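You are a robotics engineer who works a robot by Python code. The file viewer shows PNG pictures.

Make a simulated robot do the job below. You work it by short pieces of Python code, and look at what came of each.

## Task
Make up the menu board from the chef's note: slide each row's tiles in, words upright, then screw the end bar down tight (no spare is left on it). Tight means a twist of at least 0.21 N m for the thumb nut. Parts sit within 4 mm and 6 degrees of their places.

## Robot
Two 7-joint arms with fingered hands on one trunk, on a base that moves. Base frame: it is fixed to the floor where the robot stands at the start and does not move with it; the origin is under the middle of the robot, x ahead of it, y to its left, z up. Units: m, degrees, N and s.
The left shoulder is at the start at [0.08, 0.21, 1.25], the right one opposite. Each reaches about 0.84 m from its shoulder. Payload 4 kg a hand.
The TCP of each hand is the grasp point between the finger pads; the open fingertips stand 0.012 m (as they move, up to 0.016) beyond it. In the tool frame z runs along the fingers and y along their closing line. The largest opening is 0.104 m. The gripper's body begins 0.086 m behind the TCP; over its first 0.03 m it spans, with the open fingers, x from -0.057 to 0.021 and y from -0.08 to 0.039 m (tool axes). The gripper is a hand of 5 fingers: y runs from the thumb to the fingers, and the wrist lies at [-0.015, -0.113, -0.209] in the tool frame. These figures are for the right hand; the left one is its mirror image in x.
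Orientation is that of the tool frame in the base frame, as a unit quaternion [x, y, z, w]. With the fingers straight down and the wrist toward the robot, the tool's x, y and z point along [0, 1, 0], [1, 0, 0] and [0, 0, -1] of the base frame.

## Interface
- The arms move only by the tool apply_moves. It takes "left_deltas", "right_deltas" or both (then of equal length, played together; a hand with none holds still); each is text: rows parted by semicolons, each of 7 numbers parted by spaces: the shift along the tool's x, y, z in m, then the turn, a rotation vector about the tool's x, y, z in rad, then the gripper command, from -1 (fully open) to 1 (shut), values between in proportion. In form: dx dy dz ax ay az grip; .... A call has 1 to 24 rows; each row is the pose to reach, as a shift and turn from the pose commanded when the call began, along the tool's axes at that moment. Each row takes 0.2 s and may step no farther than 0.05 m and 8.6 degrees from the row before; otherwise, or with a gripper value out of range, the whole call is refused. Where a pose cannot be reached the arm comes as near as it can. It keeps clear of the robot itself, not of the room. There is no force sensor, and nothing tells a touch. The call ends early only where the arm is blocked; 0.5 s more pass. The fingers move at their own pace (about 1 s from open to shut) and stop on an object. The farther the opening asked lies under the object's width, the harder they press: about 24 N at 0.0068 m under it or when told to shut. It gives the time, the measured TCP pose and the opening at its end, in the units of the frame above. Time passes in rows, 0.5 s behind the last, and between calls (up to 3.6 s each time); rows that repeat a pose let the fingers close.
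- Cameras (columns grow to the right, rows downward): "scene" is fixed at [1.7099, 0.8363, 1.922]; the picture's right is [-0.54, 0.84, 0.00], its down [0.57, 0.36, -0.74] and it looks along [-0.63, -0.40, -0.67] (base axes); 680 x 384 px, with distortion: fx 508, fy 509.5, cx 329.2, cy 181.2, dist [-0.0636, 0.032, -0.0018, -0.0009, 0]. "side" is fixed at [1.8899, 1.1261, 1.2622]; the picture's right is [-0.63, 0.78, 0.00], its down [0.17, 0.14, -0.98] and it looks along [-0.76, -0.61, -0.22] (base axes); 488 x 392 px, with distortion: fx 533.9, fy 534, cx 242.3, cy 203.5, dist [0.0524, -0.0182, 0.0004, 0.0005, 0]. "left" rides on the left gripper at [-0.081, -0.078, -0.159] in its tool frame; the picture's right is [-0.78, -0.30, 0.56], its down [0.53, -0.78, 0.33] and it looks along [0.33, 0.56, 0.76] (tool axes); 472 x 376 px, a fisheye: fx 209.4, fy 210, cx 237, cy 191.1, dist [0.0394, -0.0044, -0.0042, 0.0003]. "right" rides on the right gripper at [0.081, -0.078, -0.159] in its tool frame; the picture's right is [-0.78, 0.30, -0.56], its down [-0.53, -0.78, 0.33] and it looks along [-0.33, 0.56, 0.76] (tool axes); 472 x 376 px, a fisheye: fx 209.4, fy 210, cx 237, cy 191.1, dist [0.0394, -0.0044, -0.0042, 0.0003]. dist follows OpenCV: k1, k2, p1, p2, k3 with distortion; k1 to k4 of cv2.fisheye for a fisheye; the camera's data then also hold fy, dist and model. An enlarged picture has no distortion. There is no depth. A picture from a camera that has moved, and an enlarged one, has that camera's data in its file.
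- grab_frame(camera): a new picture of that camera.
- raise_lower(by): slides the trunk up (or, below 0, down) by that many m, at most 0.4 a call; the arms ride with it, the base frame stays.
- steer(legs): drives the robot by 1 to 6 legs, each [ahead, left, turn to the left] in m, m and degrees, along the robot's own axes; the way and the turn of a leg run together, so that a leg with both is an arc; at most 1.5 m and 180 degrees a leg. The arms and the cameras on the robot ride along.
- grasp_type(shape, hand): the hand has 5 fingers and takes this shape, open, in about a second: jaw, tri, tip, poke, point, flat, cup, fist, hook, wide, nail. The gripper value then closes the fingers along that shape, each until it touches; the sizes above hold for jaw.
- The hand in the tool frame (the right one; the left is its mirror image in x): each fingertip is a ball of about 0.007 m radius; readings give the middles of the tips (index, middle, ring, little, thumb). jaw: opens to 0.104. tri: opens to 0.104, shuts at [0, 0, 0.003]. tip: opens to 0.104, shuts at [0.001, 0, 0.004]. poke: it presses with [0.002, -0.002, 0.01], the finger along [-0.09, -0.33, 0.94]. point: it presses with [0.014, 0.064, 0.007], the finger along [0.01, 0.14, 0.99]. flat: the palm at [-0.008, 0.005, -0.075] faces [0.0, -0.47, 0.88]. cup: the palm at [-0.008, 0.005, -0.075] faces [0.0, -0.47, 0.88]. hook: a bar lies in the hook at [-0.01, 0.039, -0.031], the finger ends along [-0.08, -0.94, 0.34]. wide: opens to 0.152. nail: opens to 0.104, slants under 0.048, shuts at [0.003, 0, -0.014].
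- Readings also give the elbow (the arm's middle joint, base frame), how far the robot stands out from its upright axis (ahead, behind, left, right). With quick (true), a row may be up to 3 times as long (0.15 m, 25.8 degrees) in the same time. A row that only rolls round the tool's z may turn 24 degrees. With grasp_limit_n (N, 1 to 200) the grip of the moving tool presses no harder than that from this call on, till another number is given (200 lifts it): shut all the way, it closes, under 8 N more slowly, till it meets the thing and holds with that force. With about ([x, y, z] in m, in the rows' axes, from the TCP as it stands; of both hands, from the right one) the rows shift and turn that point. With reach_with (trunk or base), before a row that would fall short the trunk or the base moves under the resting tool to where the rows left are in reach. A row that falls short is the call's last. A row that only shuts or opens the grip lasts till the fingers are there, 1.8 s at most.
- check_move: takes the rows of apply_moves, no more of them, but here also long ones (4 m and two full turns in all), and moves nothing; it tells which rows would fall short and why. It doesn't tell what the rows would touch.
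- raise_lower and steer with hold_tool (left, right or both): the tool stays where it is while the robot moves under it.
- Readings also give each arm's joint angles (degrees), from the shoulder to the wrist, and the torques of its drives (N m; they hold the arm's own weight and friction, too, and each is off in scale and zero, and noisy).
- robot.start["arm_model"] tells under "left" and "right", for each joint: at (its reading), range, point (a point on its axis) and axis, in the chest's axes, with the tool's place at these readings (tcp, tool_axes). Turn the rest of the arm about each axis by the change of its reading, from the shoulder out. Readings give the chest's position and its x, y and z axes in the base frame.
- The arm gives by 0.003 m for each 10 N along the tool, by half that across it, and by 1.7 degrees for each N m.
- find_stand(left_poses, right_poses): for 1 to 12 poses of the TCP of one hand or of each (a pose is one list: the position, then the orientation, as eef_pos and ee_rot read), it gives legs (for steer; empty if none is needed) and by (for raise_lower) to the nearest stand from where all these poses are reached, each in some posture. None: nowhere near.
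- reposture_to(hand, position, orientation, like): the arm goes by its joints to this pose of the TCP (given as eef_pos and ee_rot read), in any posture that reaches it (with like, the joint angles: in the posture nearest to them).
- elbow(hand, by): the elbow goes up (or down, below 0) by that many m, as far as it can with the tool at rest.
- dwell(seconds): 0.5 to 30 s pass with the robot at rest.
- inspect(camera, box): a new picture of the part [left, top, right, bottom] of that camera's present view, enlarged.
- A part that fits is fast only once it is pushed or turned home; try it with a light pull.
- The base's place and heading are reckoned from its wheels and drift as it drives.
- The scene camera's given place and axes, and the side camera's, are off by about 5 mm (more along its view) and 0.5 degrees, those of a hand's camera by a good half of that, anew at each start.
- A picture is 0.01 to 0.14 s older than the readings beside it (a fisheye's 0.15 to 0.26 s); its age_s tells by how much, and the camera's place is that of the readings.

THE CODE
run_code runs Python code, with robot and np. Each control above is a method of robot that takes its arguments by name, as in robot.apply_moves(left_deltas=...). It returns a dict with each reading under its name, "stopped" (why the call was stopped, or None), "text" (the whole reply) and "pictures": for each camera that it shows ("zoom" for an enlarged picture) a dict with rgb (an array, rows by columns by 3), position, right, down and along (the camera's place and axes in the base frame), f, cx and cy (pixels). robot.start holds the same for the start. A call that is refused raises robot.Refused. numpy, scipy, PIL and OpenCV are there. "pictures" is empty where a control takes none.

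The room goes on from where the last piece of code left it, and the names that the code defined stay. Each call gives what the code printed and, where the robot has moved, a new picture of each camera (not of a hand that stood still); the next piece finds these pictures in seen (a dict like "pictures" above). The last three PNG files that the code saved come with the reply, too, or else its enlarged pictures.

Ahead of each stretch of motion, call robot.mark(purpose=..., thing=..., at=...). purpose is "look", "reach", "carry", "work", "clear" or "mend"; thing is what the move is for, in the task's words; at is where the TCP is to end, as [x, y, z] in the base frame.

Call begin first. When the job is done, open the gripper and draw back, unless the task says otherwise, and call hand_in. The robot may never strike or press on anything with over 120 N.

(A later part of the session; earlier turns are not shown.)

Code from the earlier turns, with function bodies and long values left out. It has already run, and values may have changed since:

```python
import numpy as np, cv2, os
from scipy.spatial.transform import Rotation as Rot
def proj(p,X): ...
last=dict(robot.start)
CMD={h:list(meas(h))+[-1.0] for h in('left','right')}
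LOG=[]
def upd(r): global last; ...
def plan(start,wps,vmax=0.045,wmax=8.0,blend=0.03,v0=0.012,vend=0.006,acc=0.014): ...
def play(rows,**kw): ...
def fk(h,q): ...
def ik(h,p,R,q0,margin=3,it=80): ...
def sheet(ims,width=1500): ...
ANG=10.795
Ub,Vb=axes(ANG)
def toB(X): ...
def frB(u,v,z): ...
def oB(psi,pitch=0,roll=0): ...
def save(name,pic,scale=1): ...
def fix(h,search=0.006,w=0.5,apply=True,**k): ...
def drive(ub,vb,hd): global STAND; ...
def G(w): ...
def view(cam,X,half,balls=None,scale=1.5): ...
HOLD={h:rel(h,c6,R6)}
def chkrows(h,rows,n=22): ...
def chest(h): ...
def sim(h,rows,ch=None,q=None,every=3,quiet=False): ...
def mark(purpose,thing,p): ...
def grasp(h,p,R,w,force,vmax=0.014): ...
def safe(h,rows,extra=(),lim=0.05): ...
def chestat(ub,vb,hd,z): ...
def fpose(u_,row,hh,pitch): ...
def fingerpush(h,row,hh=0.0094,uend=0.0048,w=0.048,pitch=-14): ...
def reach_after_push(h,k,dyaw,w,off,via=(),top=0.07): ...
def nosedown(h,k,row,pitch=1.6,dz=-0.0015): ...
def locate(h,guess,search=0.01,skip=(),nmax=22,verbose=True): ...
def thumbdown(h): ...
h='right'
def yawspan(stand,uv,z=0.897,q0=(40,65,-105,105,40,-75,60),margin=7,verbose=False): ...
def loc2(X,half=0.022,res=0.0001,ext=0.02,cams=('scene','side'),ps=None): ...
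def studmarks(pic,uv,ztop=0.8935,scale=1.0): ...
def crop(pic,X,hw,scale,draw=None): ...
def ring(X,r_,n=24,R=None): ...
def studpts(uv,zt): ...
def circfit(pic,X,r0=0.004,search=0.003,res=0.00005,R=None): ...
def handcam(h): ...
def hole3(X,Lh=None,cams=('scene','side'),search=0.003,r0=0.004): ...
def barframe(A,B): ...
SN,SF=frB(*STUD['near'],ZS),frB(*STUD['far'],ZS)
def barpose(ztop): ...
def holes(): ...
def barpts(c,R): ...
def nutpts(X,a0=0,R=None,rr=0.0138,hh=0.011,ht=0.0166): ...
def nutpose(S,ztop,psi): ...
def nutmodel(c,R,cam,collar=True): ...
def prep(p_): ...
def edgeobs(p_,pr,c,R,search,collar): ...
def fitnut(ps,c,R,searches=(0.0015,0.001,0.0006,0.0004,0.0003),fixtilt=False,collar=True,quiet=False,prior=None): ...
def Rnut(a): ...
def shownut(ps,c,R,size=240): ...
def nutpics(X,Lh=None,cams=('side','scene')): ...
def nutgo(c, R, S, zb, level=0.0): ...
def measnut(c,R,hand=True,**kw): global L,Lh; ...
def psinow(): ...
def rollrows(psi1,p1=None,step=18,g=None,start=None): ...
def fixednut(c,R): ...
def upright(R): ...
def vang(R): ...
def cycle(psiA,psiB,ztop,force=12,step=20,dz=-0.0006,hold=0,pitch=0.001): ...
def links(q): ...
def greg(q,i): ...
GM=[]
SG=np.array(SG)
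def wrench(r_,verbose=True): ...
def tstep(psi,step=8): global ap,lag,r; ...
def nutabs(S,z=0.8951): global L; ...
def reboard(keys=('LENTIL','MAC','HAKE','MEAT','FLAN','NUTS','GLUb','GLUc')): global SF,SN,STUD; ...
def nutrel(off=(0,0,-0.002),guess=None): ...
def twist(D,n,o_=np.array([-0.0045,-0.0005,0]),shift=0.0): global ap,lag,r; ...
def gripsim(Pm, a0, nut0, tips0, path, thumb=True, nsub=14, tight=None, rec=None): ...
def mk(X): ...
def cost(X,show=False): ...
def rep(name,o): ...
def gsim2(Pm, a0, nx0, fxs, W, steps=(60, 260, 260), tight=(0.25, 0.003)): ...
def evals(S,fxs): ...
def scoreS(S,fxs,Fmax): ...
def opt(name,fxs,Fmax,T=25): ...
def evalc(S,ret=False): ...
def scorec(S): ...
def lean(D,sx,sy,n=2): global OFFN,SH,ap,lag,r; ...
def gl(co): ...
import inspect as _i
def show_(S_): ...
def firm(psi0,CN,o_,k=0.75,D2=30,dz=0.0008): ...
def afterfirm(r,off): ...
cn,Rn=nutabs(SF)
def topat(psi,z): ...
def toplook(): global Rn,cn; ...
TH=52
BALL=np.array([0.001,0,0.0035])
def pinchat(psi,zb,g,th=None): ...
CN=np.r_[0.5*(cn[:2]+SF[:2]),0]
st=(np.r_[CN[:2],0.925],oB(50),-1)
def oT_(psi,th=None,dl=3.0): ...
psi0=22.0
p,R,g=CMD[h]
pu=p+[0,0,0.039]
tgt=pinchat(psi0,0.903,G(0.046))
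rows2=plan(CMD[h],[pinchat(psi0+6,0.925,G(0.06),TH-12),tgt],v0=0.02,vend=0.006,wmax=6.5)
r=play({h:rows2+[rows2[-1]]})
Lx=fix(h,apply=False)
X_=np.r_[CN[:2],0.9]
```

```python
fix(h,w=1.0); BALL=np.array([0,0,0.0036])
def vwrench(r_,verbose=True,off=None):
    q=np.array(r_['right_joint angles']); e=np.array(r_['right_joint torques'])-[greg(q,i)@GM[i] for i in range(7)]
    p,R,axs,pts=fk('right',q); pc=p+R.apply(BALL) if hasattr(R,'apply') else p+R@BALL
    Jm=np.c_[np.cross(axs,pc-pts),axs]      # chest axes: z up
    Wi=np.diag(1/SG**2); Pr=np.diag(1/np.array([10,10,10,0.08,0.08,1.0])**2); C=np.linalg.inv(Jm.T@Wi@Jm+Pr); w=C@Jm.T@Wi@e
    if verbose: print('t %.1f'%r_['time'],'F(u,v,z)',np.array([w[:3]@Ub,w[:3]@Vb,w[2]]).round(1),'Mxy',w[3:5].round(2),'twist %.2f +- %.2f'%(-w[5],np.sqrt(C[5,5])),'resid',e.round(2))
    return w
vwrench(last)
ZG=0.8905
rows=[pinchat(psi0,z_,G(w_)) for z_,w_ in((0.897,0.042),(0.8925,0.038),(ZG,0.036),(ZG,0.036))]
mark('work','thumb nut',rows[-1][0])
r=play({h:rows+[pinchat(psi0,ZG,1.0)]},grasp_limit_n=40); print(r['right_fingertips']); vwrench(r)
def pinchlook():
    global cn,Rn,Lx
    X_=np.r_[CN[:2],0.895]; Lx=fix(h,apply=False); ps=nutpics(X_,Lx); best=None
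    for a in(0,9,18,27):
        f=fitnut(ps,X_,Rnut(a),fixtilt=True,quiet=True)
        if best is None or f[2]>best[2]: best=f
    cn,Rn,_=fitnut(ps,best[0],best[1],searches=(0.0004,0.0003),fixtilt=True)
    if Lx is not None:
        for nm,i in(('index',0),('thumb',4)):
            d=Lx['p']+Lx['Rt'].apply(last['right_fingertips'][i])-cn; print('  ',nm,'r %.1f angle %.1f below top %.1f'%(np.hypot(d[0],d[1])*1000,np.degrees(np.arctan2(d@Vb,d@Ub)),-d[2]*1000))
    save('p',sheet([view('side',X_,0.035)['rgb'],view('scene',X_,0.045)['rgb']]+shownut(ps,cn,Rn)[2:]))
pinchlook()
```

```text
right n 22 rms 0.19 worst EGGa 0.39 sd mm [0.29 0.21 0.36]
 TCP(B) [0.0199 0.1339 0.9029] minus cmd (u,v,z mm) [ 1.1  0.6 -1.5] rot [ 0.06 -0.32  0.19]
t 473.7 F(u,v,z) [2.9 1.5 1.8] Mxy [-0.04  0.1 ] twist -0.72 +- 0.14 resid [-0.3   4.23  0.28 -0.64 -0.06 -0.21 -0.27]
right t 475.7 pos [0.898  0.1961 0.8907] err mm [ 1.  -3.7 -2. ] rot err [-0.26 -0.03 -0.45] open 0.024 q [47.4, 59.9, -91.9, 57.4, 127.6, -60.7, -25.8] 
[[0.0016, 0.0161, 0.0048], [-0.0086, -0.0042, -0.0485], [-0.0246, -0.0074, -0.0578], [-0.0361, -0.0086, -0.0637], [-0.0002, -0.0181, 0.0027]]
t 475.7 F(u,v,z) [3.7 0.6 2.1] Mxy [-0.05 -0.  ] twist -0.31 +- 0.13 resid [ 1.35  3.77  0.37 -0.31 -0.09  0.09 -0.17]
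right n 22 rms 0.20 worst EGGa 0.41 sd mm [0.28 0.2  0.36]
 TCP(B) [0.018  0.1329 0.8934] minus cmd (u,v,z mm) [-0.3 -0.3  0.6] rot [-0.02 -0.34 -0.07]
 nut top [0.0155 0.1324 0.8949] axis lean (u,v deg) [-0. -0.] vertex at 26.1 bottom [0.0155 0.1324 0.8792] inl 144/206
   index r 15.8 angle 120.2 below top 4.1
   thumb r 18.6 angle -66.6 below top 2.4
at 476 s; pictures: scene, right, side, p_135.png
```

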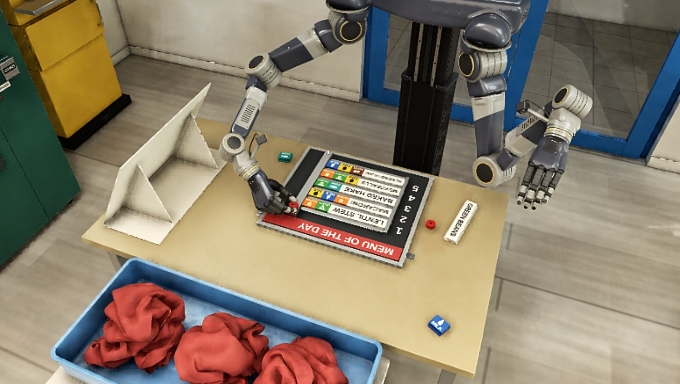

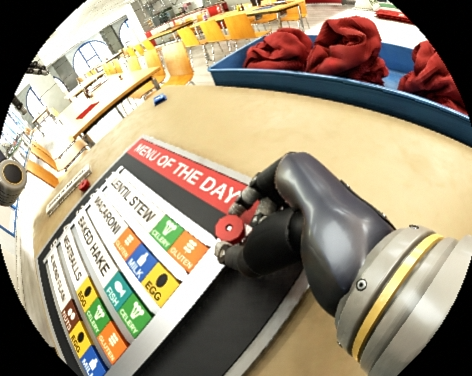

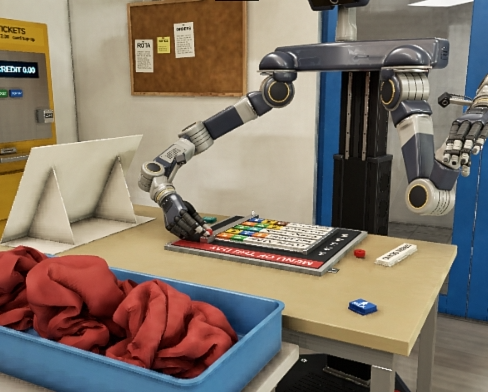

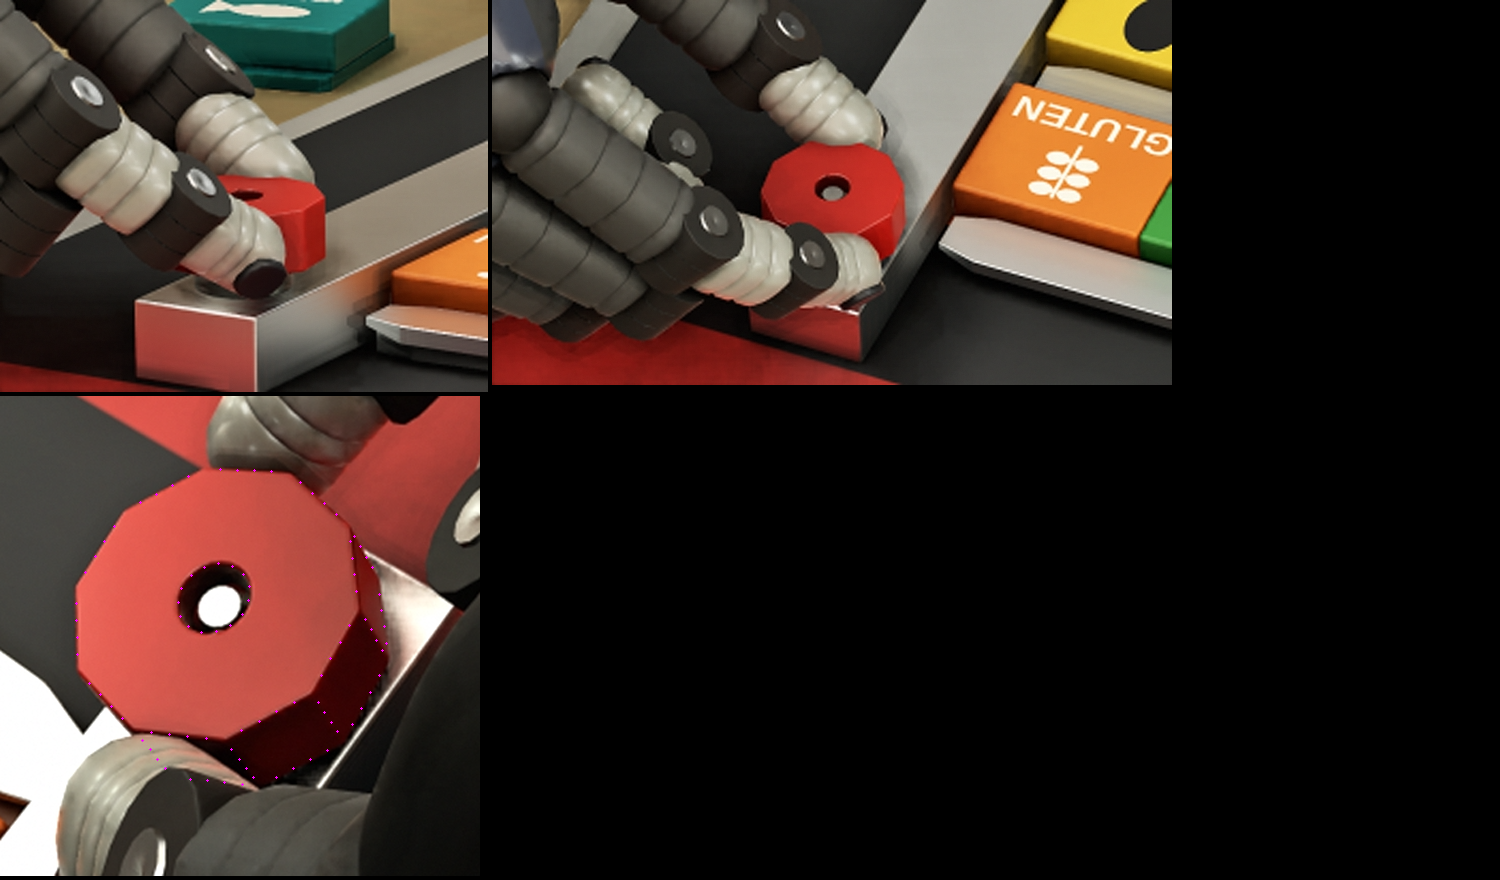

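```python
rows=[pinchat(psi0-d,ZG,1.0) for d in(6,14,21,26)]
r=play({h:rows}); print(r['right_fingertips'][0],r['right_fingertips'][4]); vwrench(r); pinchlook()
```

```text
right t 477.0 pos [0.8961 0.1955 0.8914] err mm [ 0.2 -3.9 -1.3] rot err [ 0.17  0.09 -0.34] open 0.0209 q [63.9, 59.4, -105.5, 81.4, 116.5, -28.6, -0.5] 
[0.0007, 0.0177, 0.0044] [-0.0035, -0.0165, 0.0014]
t 477.0 F(u,v,z) [ 4.6  0.5 -3.5] Mxy [-0.   -0.02] twist -0.18 +- 0.14 resid [ 1.6   3.72 -1.09 -2.64 -0.71  0.35 -0.31]
right n 18 rms 0.21 worst MEAT_r 0.38 sd mm [0.27 0.17 0.32]
 TCP(B) [0.0174 0.1314 0.8939] minus cmd (u,v,z mm) [-1.1 -0.5  1.2] rot [-0.08 -0.05  0.89]
 nut top [0.0156 0.1322 0.8948] axis lean (u,v deg) [-0.1  0. ] vertex at 25.7 bottom [0.0156 0.1322 0.8791] inl 172/224
   index r 17.0 angle 93.8 below top 4.0
   thumb r 17.6 angle -83.6 below top 3.6
at 477 s; pictures: scene, right, side, p_136.png
```

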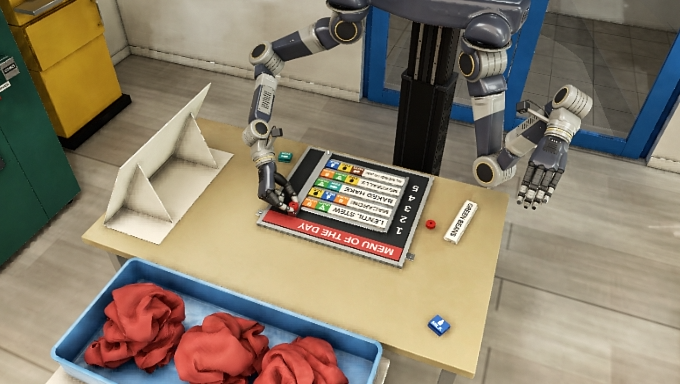

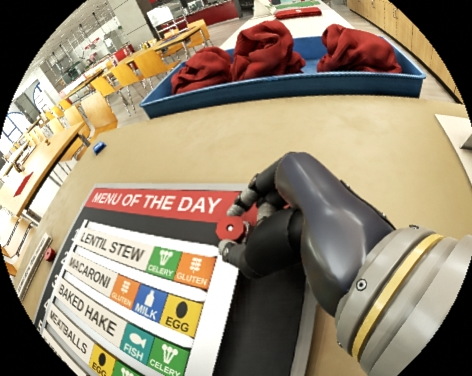

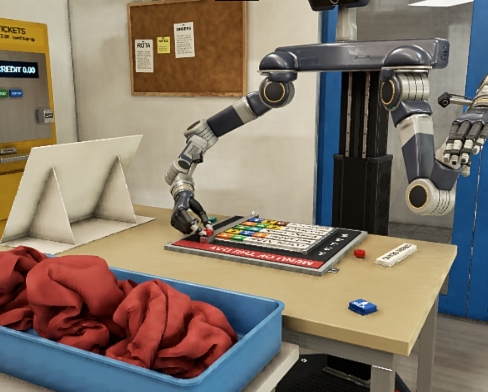

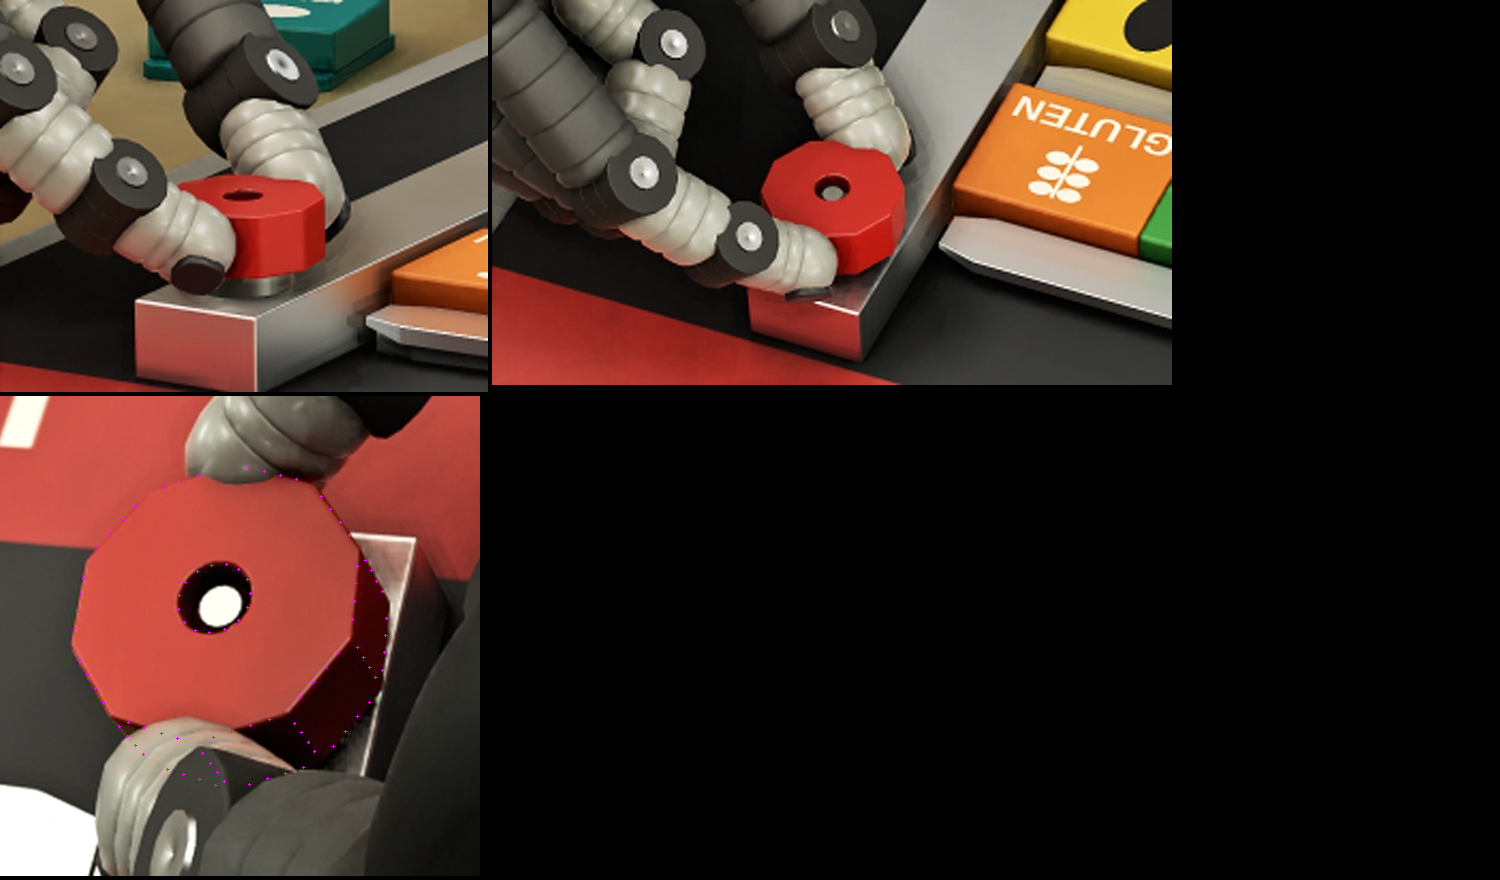

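```python
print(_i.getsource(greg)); print(SG, [len(g_) for g_ in GM]); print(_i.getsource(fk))
print(len(LOG))
for l in LOG:
    if 'right_joint torques' in l and l['time']<389: print('%.0f'%l['time'],l['right_opening'],np.round(l['right_joint angles']).astype(int).tolist(),l['right_joint torques'])
```

```text
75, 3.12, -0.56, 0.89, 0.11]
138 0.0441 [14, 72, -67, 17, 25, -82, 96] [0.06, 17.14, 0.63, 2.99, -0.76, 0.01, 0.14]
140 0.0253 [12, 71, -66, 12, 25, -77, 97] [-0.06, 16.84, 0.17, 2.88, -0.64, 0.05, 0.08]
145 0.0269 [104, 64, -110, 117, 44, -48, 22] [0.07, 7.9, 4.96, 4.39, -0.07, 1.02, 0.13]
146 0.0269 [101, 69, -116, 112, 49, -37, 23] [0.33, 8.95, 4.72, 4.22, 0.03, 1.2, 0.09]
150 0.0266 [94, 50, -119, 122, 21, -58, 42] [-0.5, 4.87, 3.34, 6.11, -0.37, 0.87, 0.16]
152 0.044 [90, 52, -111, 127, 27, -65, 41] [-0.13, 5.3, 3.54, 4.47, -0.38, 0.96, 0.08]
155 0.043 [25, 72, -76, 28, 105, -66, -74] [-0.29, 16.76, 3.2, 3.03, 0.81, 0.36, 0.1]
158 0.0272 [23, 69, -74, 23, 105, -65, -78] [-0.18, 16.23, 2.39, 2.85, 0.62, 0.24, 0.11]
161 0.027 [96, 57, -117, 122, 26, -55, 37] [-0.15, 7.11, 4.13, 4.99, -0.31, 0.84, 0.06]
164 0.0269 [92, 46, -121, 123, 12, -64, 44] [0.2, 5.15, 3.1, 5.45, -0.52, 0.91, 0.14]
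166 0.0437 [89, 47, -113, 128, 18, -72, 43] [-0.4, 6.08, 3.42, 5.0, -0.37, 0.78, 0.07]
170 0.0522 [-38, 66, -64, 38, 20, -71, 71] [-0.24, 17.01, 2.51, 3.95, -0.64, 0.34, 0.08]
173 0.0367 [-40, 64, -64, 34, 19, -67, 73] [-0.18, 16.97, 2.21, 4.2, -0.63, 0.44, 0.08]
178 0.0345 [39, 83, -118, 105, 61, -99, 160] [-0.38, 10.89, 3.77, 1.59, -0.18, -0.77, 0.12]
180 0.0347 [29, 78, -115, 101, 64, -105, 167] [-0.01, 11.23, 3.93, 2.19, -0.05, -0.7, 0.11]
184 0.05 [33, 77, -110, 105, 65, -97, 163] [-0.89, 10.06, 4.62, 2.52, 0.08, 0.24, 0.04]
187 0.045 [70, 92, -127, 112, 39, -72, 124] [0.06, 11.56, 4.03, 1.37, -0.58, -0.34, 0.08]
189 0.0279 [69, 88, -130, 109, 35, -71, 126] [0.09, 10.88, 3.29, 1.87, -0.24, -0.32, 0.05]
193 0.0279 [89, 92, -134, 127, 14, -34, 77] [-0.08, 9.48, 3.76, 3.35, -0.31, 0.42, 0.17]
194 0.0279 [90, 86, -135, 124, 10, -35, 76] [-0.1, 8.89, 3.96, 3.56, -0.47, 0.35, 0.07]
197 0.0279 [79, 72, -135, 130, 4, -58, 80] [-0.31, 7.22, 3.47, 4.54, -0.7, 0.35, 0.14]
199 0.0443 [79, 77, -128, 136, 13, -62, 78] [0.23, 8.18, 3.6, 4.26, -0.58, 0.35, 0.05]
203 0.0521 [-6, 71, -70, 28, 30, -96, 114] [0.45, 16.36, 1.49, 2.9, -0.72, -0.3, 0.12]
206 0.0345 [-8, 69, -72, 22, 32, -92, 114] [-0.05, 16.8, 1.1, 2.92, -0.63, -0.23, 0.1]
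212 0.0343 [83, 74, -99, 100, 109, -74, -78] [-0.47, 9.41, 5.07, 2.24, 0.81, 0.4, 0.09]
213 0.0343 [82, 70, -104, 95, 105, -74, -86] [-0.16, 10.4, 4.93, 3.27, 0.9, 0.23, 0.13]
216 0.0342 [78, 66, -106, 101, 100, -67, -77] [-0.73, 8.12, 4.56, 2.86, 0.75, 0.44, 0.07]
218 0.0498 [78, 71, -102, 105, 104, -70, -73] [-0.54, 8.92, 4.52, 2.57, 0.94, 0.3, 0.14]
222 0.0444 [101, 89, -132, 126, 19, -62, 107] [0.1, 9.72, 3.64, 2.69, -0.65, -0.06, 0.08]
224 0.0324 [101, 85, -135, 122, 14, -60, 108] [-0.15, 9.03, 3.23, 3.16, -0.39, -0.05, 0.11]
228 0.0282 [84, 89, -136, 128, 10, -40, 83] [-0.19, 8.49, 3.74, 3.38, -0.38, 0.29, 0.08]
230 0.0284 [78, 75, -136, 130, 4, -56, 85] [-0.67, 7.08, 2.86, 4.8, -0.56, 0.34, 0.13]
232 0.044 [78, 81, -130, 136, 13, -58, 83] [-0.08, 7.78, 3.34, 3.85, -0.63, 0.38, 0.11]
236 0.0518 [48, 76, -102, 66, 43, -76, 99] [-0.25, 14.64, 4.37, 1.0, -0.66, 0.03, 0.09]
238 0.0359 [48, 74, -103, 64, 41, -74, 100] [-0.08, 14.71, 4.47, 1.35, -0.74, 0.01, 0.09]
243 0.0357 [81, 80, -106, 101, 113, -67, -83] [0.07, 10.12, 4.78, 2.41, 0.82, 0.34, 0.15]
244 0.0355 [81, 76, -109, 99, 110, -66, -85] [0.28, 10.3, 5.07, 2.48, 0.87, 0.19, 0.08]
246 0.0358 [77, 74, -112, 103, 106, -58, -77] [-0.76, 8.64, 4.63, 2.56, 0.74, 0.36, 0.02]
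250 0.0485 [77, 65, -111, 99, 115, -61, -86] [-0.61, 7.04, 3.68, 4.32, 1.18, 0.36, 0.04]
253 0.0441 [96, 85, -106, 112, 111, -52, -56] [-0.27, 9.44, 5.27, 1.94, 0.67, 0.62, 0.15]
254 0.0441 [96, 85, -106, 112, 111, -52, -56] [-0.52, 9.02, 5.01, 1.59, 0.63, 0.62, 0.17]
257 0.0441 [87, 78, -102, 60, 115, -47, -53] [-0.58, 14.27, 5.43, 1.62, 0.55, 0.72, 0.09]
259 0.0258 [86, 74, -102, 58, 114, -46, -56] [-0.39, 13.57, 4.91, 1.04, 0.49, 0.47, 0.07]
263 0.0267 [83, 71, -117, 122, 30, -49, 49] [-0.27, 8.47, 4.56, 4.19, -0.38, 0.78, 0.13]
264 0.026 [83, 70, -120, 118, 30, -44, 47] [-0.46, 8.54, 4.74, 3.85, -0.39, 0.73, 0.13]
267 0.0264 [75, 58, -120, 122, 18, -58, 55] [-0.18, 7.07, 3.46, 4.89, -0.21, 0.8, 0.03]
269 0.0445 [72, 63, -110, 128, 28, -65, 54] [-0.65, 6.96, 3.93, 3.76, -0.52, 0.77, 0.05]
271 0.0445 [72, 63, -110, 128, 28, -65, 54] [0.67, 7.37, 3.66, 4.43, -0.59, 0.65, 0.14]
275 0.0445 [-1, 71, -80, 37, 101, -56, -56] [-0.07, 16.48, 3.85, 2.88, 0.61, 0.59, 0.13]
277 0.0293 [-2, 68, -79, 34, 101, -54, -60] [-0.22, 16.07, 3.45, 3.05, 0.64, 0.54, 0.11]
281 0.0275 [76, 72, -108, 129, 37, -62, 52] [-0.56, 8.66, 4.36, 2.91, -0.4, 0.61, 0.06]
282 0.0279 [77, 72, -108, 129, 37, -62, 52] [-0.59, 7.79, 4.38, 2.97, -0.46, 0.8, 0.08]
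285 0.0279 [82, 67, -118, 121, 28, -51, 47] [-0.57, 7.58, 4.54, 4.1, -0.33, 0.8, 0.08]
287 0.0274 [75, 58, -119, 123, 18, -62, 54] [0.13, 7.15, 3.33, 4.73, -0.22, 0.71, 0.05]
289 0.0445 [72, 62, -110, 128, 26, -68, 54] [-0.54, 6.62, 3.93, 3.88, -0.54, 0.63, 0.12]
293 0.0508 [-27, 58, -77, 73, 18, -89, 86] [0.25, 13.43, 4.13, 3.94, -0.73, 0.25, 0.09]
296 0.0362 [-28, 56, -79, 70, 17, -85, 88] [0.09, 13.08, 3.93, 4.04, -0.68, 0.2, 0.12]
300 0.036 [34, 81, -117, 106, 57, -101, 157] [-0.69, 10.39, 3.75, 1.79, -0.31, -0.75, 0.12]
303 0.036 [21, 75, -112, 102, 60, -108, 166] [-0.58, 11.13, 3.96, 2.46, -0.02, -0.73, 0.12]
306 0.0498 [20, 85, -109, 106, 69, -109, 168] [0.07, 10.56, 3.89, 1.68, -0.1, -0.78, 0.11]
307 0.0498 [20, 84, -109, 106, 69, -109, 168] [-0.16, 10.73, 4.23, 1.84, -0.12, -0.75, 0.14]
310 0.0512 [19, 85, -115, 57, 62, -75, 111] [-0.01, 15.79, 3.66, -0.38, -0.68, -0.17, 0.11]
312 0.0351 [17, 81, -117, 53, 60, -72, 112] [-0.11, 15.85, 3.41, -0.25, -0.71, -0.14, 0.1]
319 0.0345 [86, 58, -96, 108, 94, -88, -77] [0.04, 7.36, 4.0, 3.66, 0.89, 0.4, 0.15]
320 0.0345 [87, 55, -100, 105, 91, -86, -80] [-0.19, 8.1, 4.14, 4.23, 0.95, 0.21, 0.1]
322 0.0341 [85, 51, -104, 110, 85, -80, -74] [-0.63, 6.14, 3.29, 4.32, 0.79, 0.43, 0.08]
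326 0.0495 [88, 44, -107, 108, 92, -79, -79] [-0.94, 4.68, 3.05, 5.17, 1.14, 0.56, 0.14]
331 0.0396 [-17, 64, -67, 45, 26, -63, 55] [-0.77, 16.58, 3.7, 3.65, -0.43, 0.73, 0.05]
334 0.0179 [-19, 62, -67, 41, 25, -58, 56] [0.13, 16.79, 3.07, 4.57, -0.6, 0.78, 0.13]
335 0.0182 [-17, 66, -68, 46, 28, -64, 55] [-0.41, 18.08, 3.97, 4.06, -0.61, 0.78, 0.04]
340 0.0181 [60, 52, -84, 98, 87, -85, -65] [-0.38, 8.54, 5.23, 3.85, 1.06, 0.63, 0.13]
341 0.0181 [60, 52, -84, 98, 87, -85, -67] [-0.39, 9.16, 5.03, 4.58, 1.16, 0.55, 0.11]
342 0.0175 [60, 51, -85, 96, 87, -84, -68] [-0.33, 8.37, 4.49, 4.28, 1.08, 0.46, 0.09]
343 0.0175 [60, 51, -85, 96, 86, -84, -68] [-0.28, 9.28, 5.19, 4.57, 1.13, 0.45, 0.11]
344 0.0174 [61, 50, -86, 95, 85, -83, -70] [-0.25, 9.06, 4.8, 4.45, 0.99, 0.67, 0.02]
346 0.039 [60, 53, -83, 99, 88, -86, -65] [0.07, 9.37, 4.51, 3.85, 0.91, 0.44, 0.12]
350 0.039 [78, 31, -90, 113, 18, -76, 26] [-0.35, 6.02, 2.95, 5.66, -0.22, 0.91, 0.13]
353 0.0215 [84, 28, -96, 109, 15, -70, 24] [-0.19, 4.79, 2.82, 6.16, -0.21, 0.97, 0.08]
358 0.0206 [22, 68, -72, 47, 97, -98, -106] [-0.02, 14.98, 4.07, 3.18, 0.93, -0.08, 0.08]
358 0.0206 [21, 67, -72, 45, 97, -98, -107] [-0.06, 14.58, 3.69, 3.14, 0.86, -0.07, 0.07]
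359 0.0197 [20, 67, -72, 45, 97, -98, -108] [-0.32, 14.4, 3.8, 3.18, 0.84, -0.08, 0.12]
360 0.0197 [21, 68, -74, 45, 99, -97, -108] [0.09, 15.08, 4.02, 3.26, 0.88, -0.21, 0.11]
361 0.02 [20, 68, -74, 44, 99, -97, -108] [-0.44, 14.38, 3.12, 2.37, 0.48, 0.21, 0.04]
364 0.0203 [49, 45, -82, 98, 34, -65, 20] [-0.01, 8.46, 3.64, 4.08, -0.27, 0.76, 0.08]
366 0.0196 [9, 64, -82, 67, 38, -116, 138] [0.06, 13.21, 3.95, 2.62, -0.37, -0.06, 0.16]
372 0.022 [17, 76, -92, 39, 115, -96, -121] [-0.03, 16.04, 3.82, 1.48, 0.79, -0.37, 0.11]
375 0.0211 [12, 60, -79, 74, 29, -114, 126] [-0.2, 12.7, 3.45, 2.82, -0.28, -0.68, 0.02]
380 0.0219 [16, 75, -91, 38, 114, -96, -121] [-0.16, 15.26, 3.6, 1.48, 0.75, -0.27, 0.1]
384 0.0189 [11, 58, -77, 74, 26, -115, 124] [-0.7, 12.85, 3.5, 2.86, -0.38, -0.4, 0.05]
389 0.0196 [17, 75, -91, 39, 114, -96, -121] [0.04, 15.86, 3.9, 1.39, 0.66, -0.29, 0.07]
at 477 s; pictures: none, as the robot has not moved
```

```python
N2p=frB(-0.3616,0.0329,0.8671)
for stand in[(-0.2,-0.61,-11),(-0.22,-0.58,-11)]:
    try:
        print(stand); print(yawspan(stand,(-0.3616,0.0329))); print(yawspan(stand,(0.0153,-0.1336)))
    except Exception as e: print(e)
print(HOLD[h])
```

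```text
(-0.2, -0.61, -11)
chestat() missing 1 required positional argument: 'z'
(-0.22, -0.58, -11)
chestat() missing 1 required positional argument: 'z'
(array([-0.0003,  0.0004, -0.0018]), Rotation.from_matrix(array([[ 0.0398,  0.9992,  0.0003],
                            [ 0.9992, -0.0398,  0.0007],
                            [ 0.0007,  0.0002, -1.    ]])))
at 477 s; pictures: none, as the robot has not moved
```

```python
print(chest(h)[0], last['chest position'])
zc=chest(h)[0][2]
for stand in[(-0.2,-0.61,-11,zc),(-0.22,-0.58,-11,zc),(-0.2,-0.59,-11,zc)]:
    ch=chestat(*stand); print(stand,'near stud',yawspan(stand,(0.0153,-0.1336)))
    for psi in(-30,0,30,60,90):
        q,ok=ik('right',ch[1].inv().apply(N2p-ch[0]),ch[1].inv()*oB(psi),np.array([0,65,-75,40,30,-70,50.]),margin=5); print('   nut2',psi,ok,q.round())
```

```text
[0.3837 0.324  1.2436] [0.3836, 0.3204, 1.245]
(-0.2, -0.61, -11, np.float64(1.2435532903819035)) near stud [180, -126]
   nut2 -30 False [-47.  73. -71.   7.  30. -60.  87.]
   nut2 0 False [-44.  72. -69.   7.  36. -45.  56.]
   nut2 30 False [-39.  72. -63.   7.  56. -36.   8.]
   nut2 60 False [-35.  72. -55.   7.  79. -40. -43.]
   nut2 90 False [-32.  72. -54.   7.  89. -52. -77.]
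(-0.22, -0.58, -11, np.float64(1.2435532903819035)) near stud [36, -114]
   nut2 -30 False [-48.  73. -70.   7.  29. -64.  87.]
   nut2 0 False [-45.  72. -68.   7.  35. -49.  55.]
   nut2 30 True [-36.  70. -65.  14.  54. -40.  11.]
   nut2 60 False [-34.  72. -57.   7.  81. -44. -44.]
   nut2 90 False [-32.  72. -56.   7.  91. -56. -78.]
(-0.2, -0.59, -11, np.float64(1.2435532903819035)) near stud [186, -114]
   nut2 -30 False [-49.  73. -71.   7.  30. -62.  88.]
   nut2 0 False [-45.  72. -69.   7.  35. -47.  57.]
   nut2 30 False [-40.  72. -63.   7.  56. -37.   9.]
   nut2 60 False [-35.  72. -57.   7.  79. -42. -42.]
   nut2 90 False [-33.  72. -55.   7.  90. -54. -77.]
at 477 s; pictures: none, as the robot has not moved
```

```python
c2,R2n,ps=fixednut(N2p,Rnut(-6)); print(toB(last['left_elbow']),toB(last['left_eef_pos']))
psi2=54.0; Rg=oB(psi2); gp=np.r_[c2[:2],0.8671-0.0014]
v1=view('scene',c2,0.075); v2=view('side',c2,0.06)
import cv2
ims_=[]
for v_ in(v1,v2):
    im=v_['rgb'].copy()
    for t_ in([0.0086,0.026,0.004],[-0.009,0.026,0.004],[0,-0.0265,0.003]):
        for a in np.arange(0,360,15):
            P_=gp+Rg.apply(t_)+0.008*np.array([np.cos(np.radians(a)),np.sin(np.radians(a)),0]); x_,y_=proj(v_,P_[None])[0]; cv2.circle(im,(int(x_),int(y_)),1,(255,0,255),-1)
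    ims_.append(im)
save('p',sheet(ims_+shownut(ps,c2,R2n,120)))
```

```text
nut top [-0.3616  0.033   0.8671] axis lean (u,v deg) [0.1 0.6] vertex at 28.7 bottom [-0.3616  0.0328  0.8514] inl 169/199
[-0.4837 -0.1189  0.9838] [-0.5676  0.0859  1.0963]
at 477 s; pictures: p_137.png
```

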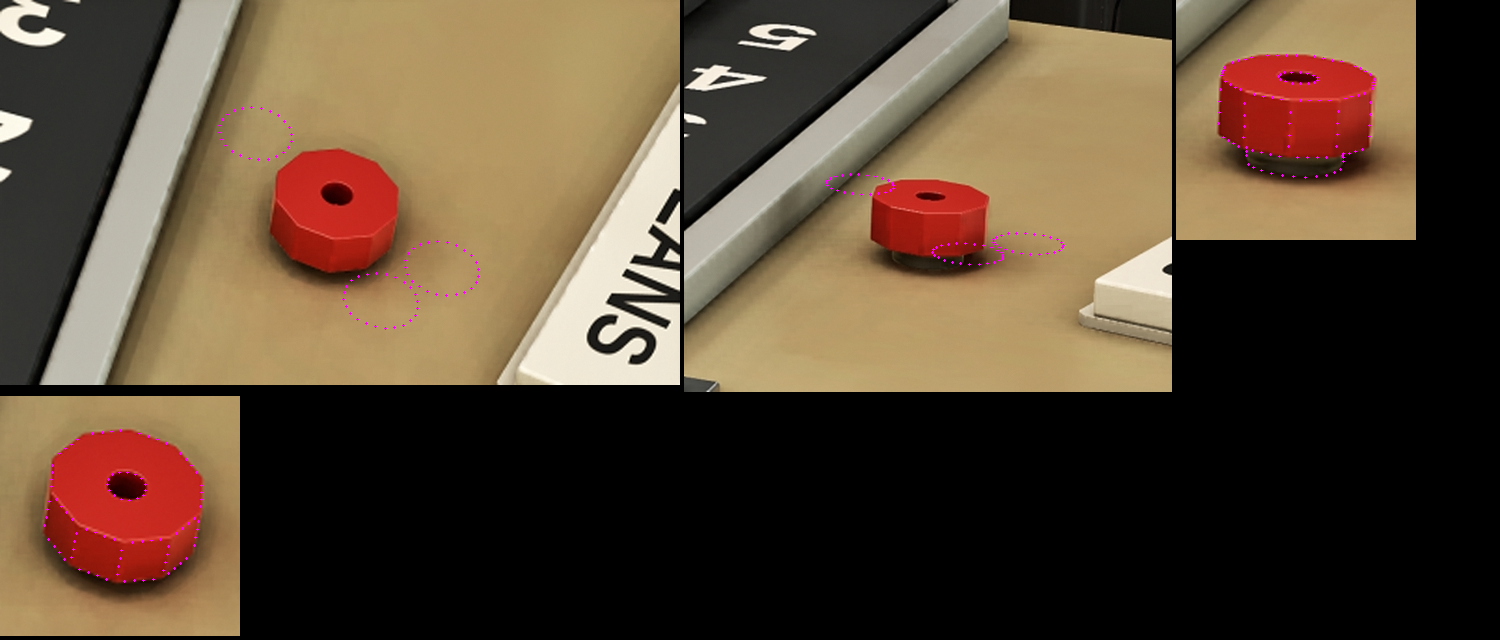

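```python
psi2=57.0; Rg=oB(psi2); CUR='thumb nut'
p,R,g=CMD[h]; pu=p+[0,0,0.045]-0.02*Ub; Ru=oT_(psi0-26+10,TH-18)
mark('clear','thumb nut',pu)
rows=[(p,R,G(0.05))]+plan((p,R,G(0.05)),[(p+[0,0,0.018],R,G(0.06)),(pu,Ru,G(0.09))],v0=0.008,vend=0.02)
hv=gp+[0,0,0.028]
rows2=plan((pu,Ru,-1.0),[(frB(-0.2,0.08,0.965),oB(40),G(0.06)),(hv+[0,0,0.035],Rg,G(0.04)),(hv,Rg,G(0.038))],v0=0.02)
print(safe(h,rows[1:],rows2[:24-len(rows)])); o=sim(h,rows+rows2,every=3)
```

```text
5 rows; every row is in reach ; clear 0.080 elbow min z 1.11 end [ 0.   -0.01  1.25] [ -18.   89. -120.   81.   61.  -32.   54.] True
True
0 True clear 0.103 elbow [ 0.28 -0.26  1.1 ] [  64.   60. -105.   81.  117.  -29.   -0.]
3 True clear 0.080 elbow [ 0.3  -0.23  1.16] [  58.   72. -108.   87.  112.  -26.   10.]
6 True clear 0.101 elbow [ 0.29 -0.18  1.23] [  49.   86. -113.   92.  103.  -23.   23.]
9 True clear 0.179 elbow [ 0.23 -0.1   1.31] [  30.  100. -121.  101.   71.  -20.   57.]
12 True clear 0.242 elbow [ 0.14 -0.05  1.32] [   9.  103. -118.  101.   62.  -35.   61.]
15 True clear 0.301 elbow [ 0.04 -0.02  1.29] [ -11.   96. -118.   89.   64.  -35.   55.]
18 True clear 0.318 elbow [ 0.   -0.01  1.25] [ -18.   89. -120.   81.   61.  -32.   54.]
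at 477 s; pictures: scene, side
```

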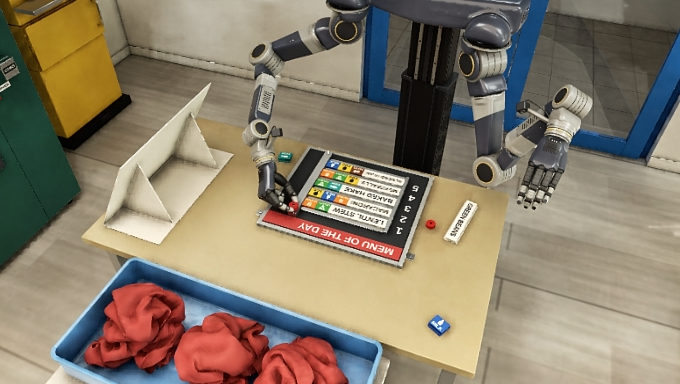

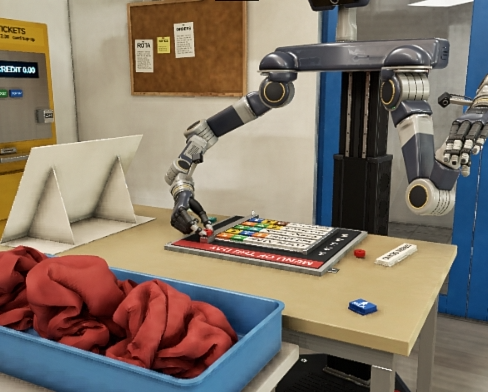

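```python
r=play({h:rows})
mark('reach','thumb nut',gp)
upd(robot.grasp_type(shape='tri',hand='right')); CMD[h][2]=-1.0
rows2=plan(CMD[h],[(frB(-0.2,0.08,0.965),oB(40),G(0.06)),(hv+[0,0,0.035],Rg,G(0.04)),(hv,Rg,G(0.038))],v0=0.02,vmax=0.04)
r=play({h:rows2+[rows2[-1]]*2})
L=fix(h,search=0.01,apply=False)
ps=nutpics(c2,L); c3,R3,n=fitnut(ps,c2,R2n,fixtilt=True); 
a,im=nutrel(CMD[h][1].inv().apply(c2-CMD[h][0])); save('p',sheet(shownut(ps,c3,R3,120)+[im]))
print('far nut',fixednut(cn,Rn)[0])
```

```text
right t 479.7 pos [0.8935 0.2141 0.9369] err mm [ 1.4 -4.9 -0.8] rot err [-0.03  0.09 -0.71] open 0.095 q [52.1, 83.4, -111.9, 90.8, 105.6, -24.6, 20.4] 
right t 484.2 pos [0.733  0.5529 0.8914] err mm [ 5.6 -1.4 -2.3] rot err [-0.22  0.04 -0.86] open 0.0374 q [-17.5, 88.0, -118.3, 80.0, 59.6, -33.3, 53.5] 
right n 8 rms 0.16 worst LENTIL_f 0.31 sd mm [0.49 0.88 0.31]
 TCP(B) [-0.3619  0.0353  0.8949] minus cmd (u,v,z mm) [-0.3  2.3  1.2] rot [ 0.03 -0.25 -0.36]
 nut top [-0.3615  0.0328  0.867 ] axis lean (u,v deg) [0.1 0.6] vertex at 29.4 bottom [-0.3615  0.0326  0.8513] inl 204/268
  psi 57.0 nut-in-hand angle 8.0 (inl 84) pos in tool [ 2.3 -2.3 26.7] tips [[0.0084, 0.0256, 0.004], [-0.0087, 0.026, 0.004], [-0.0241, -0.0076, -0.0549]] [-0.0005, -0.0265, 0.0032]
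 nut top [0.0156 0.1324 0.8949] axis lean (u,v deg) [-0.1  0.2] vertex at 25.5 bottom [0.0156 0.1323 0.8792] inl 156/213
far nut [0.8957 0.2024 0.8949]
at 484 s; pictures: scene, right, side, p_138.png
```

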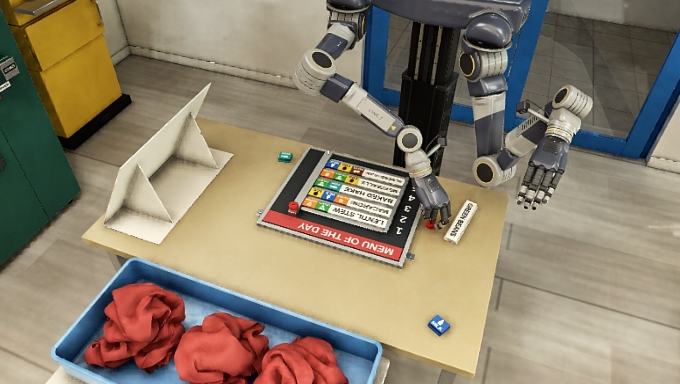

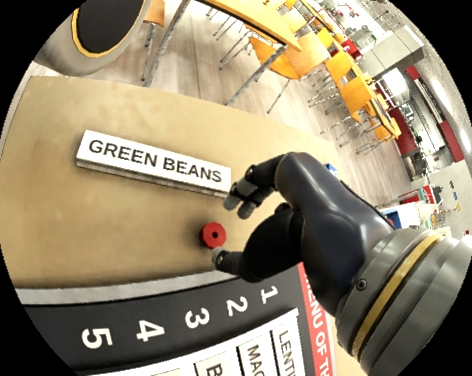

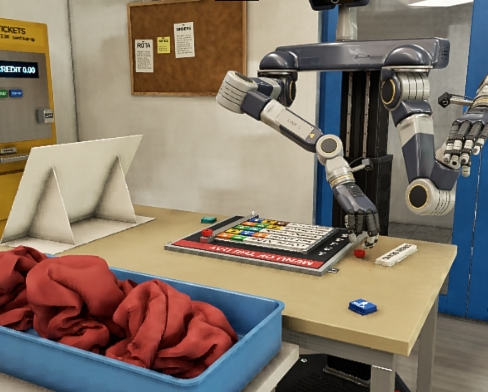

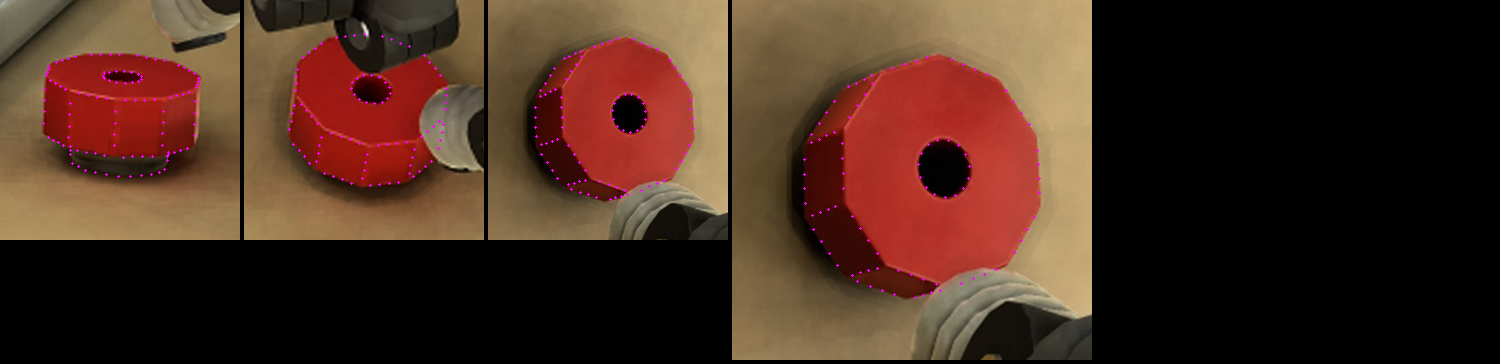

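```python
fix(h,search=0.01,w=1.0)
gp=np.r_[c2[:2],0.8671-0.0014]
r=grasp(h,gp,Rg,0.012,12)
a,im=nutrel((0,0,-0.0014)); c3,R3,ps=fixednut(c2,R2n); save('p',sheet([im,view('side',c2,0.035)['rgb'],view('scene',c2,0.05)['rgb']]))
```

```text
right n 8 rms 0.16 worst LENTIL_f 0.32 sd mm [0.49 0.88 0.31]
 TCP(B) [-0.3619  0.0353  0.8949] minus cmd (u,v,z mm) [-0.3  2.3  1.2] rot [ 0.03 -0.24 -0.36]
right t 486.3 pos [0.7328 0.5522 0.8643] err mm [ 5.4 -2.1 -1.4] rot err [ 0.16  0.2  -0.28] open 0.0233 q [-18.1, 84.1, -119.8, 77.6, 55.6, -30.9, 55.2] 
[[0.0077, 0.0174, 0.0031], [-0.0081, 0.0187, 0.0036]] [-0.0001, -0.0181, 0.0032]
  psi 57.0 nut-in-hand angle 5.9 (inl 54) pos in tool [-0.6  1.6 -3.7] tips [[0.0077, 0.0174, 0.0031], [-0.0081, 0.0187, 0.0036], [-0.0245, -0.0068, -0.0599]] [-0.0001, -0.0181, 0.0032]
 nut top [-0.3639  0.0357  0.8684] axis lean (u,v deg) [0.1 0.7] vertex at 27.8 bottom [-0.3639  0.0355  0.8527] inl 84/113
at 486 s; pictures: scene, right, side, p_139.png
```

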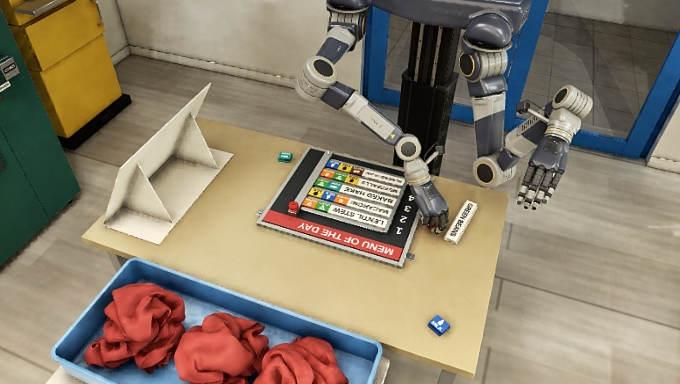

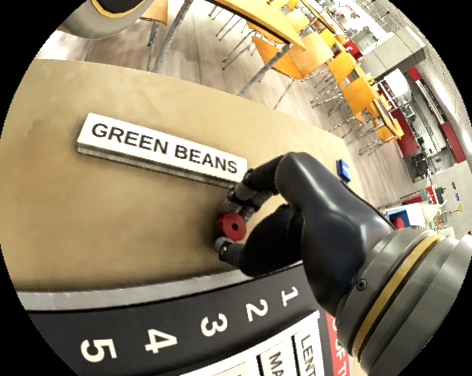

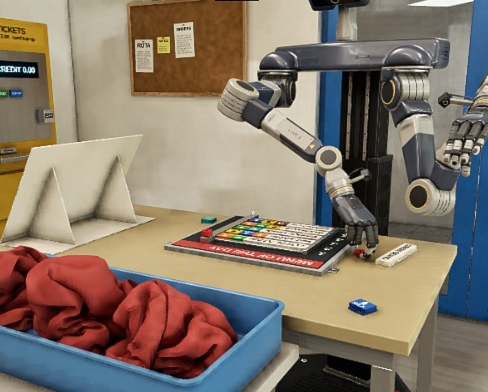

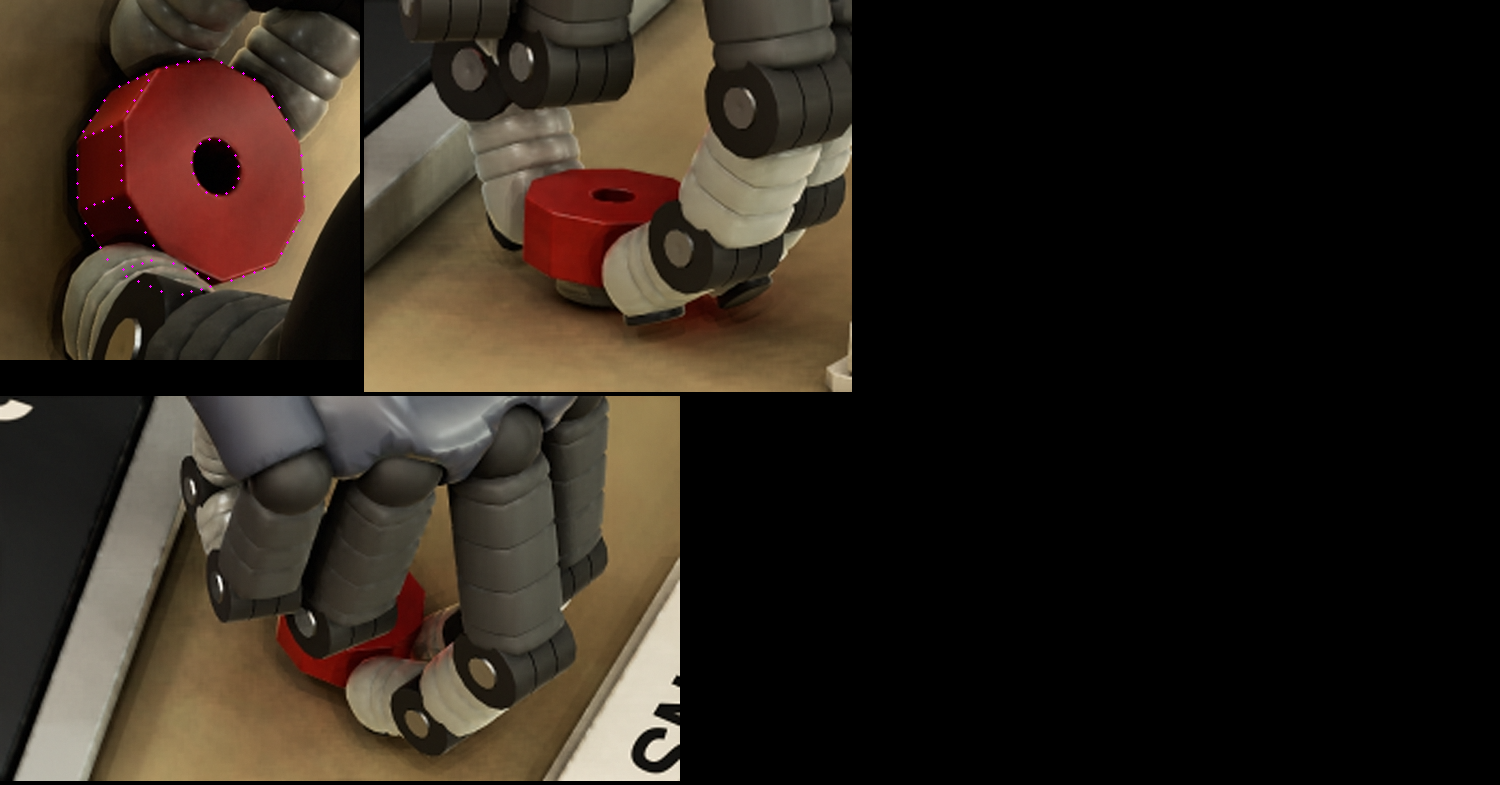

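```python
HOLD[h]=(np.array([-0.0003,0.001,-0.0025]),HOLD[h][1])
x,y,th=last['robot x, y, heading']; bn=toB([x,y,0]); print(bn,th-ANG)
bt=(-0.2,-0.61); sn=toB(SN)
pre=frB(sn[0]+bn[0]-bt[0],sn[1]+bn[1]-bt[1],0.938)
mark('carry','thumb nut',nutpose(SN,0.899,120)[0])
p,R,g=CMD[h]
rows=plan(CMD[h],[(p+[0,0,0.05],R,None),(frB(-0.2,0.07,0.955),oB(85),None),(pre,oB(120),None)],v0=0.006,vmax=0.04,vend=0.008)
if safe(h,rows):
    r=play({h:rows})
    if not r['stopped']:
        r=drive(bt[0],bt[1],th-ANG); L=fix(h,search=0.02,w=1.0)
```

```text
[-0.195  -0.3475  0.    ] -10.895
14 rows; every row is in reach ; clear 0.116 elbow min z 1.21 end [ 0.21 -0.08  1.21] [  24.   82.  -98.   49.  125.  -89. -109.] True
right t 489.6 pos [0.8955 0.1932 0.9347] err mm [ 2.3 -3.9 -3.3] rot err [ 0.62 -0.02 -0.41] open 0.0225 q [24.6, 80.8, -97.1, 49.9, 123.6, -89.2, -108.7] 
leg [-0.2587 -0.0447] 3.608224830031759e-16 now [-0.2038 -0.617   0.    ] -11.195 None
left t 492.1 pos [0.4779 0.7217 1.0963] err mm [-1.  -5.1 -0.1] rot err [-0.   -0.03  0.29] open 0.1039 q [55.5, 33.0, 16.1, 118.9, 50.1, -115.3, -33.7] 
right t 492.1 pos [0.6341 0.1481 0.9348] err mm [ 8.  -4.5 -3.2] rot err [ 0.47  0.05 -0.25] open 0.0215 q [24.6, 80.9, -97.2, 49.9, 123.6, -89.2, -108.5] 
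right n 8 rms 0.18 worst MILKc 0.34 sd mm [0.51 0.37 0.83]
 TCP(B) [ 0.0158 -0.1364  0.9378] minus cmd (u,v,z mm) [ 1.8  5.4 -0.2] rot [0.14 0.38 0.3 ]
at 492 s; pictures: scene, right, left, side, 2390_zoom.png, 2391_zoom.png, 2392_zoom.png
```

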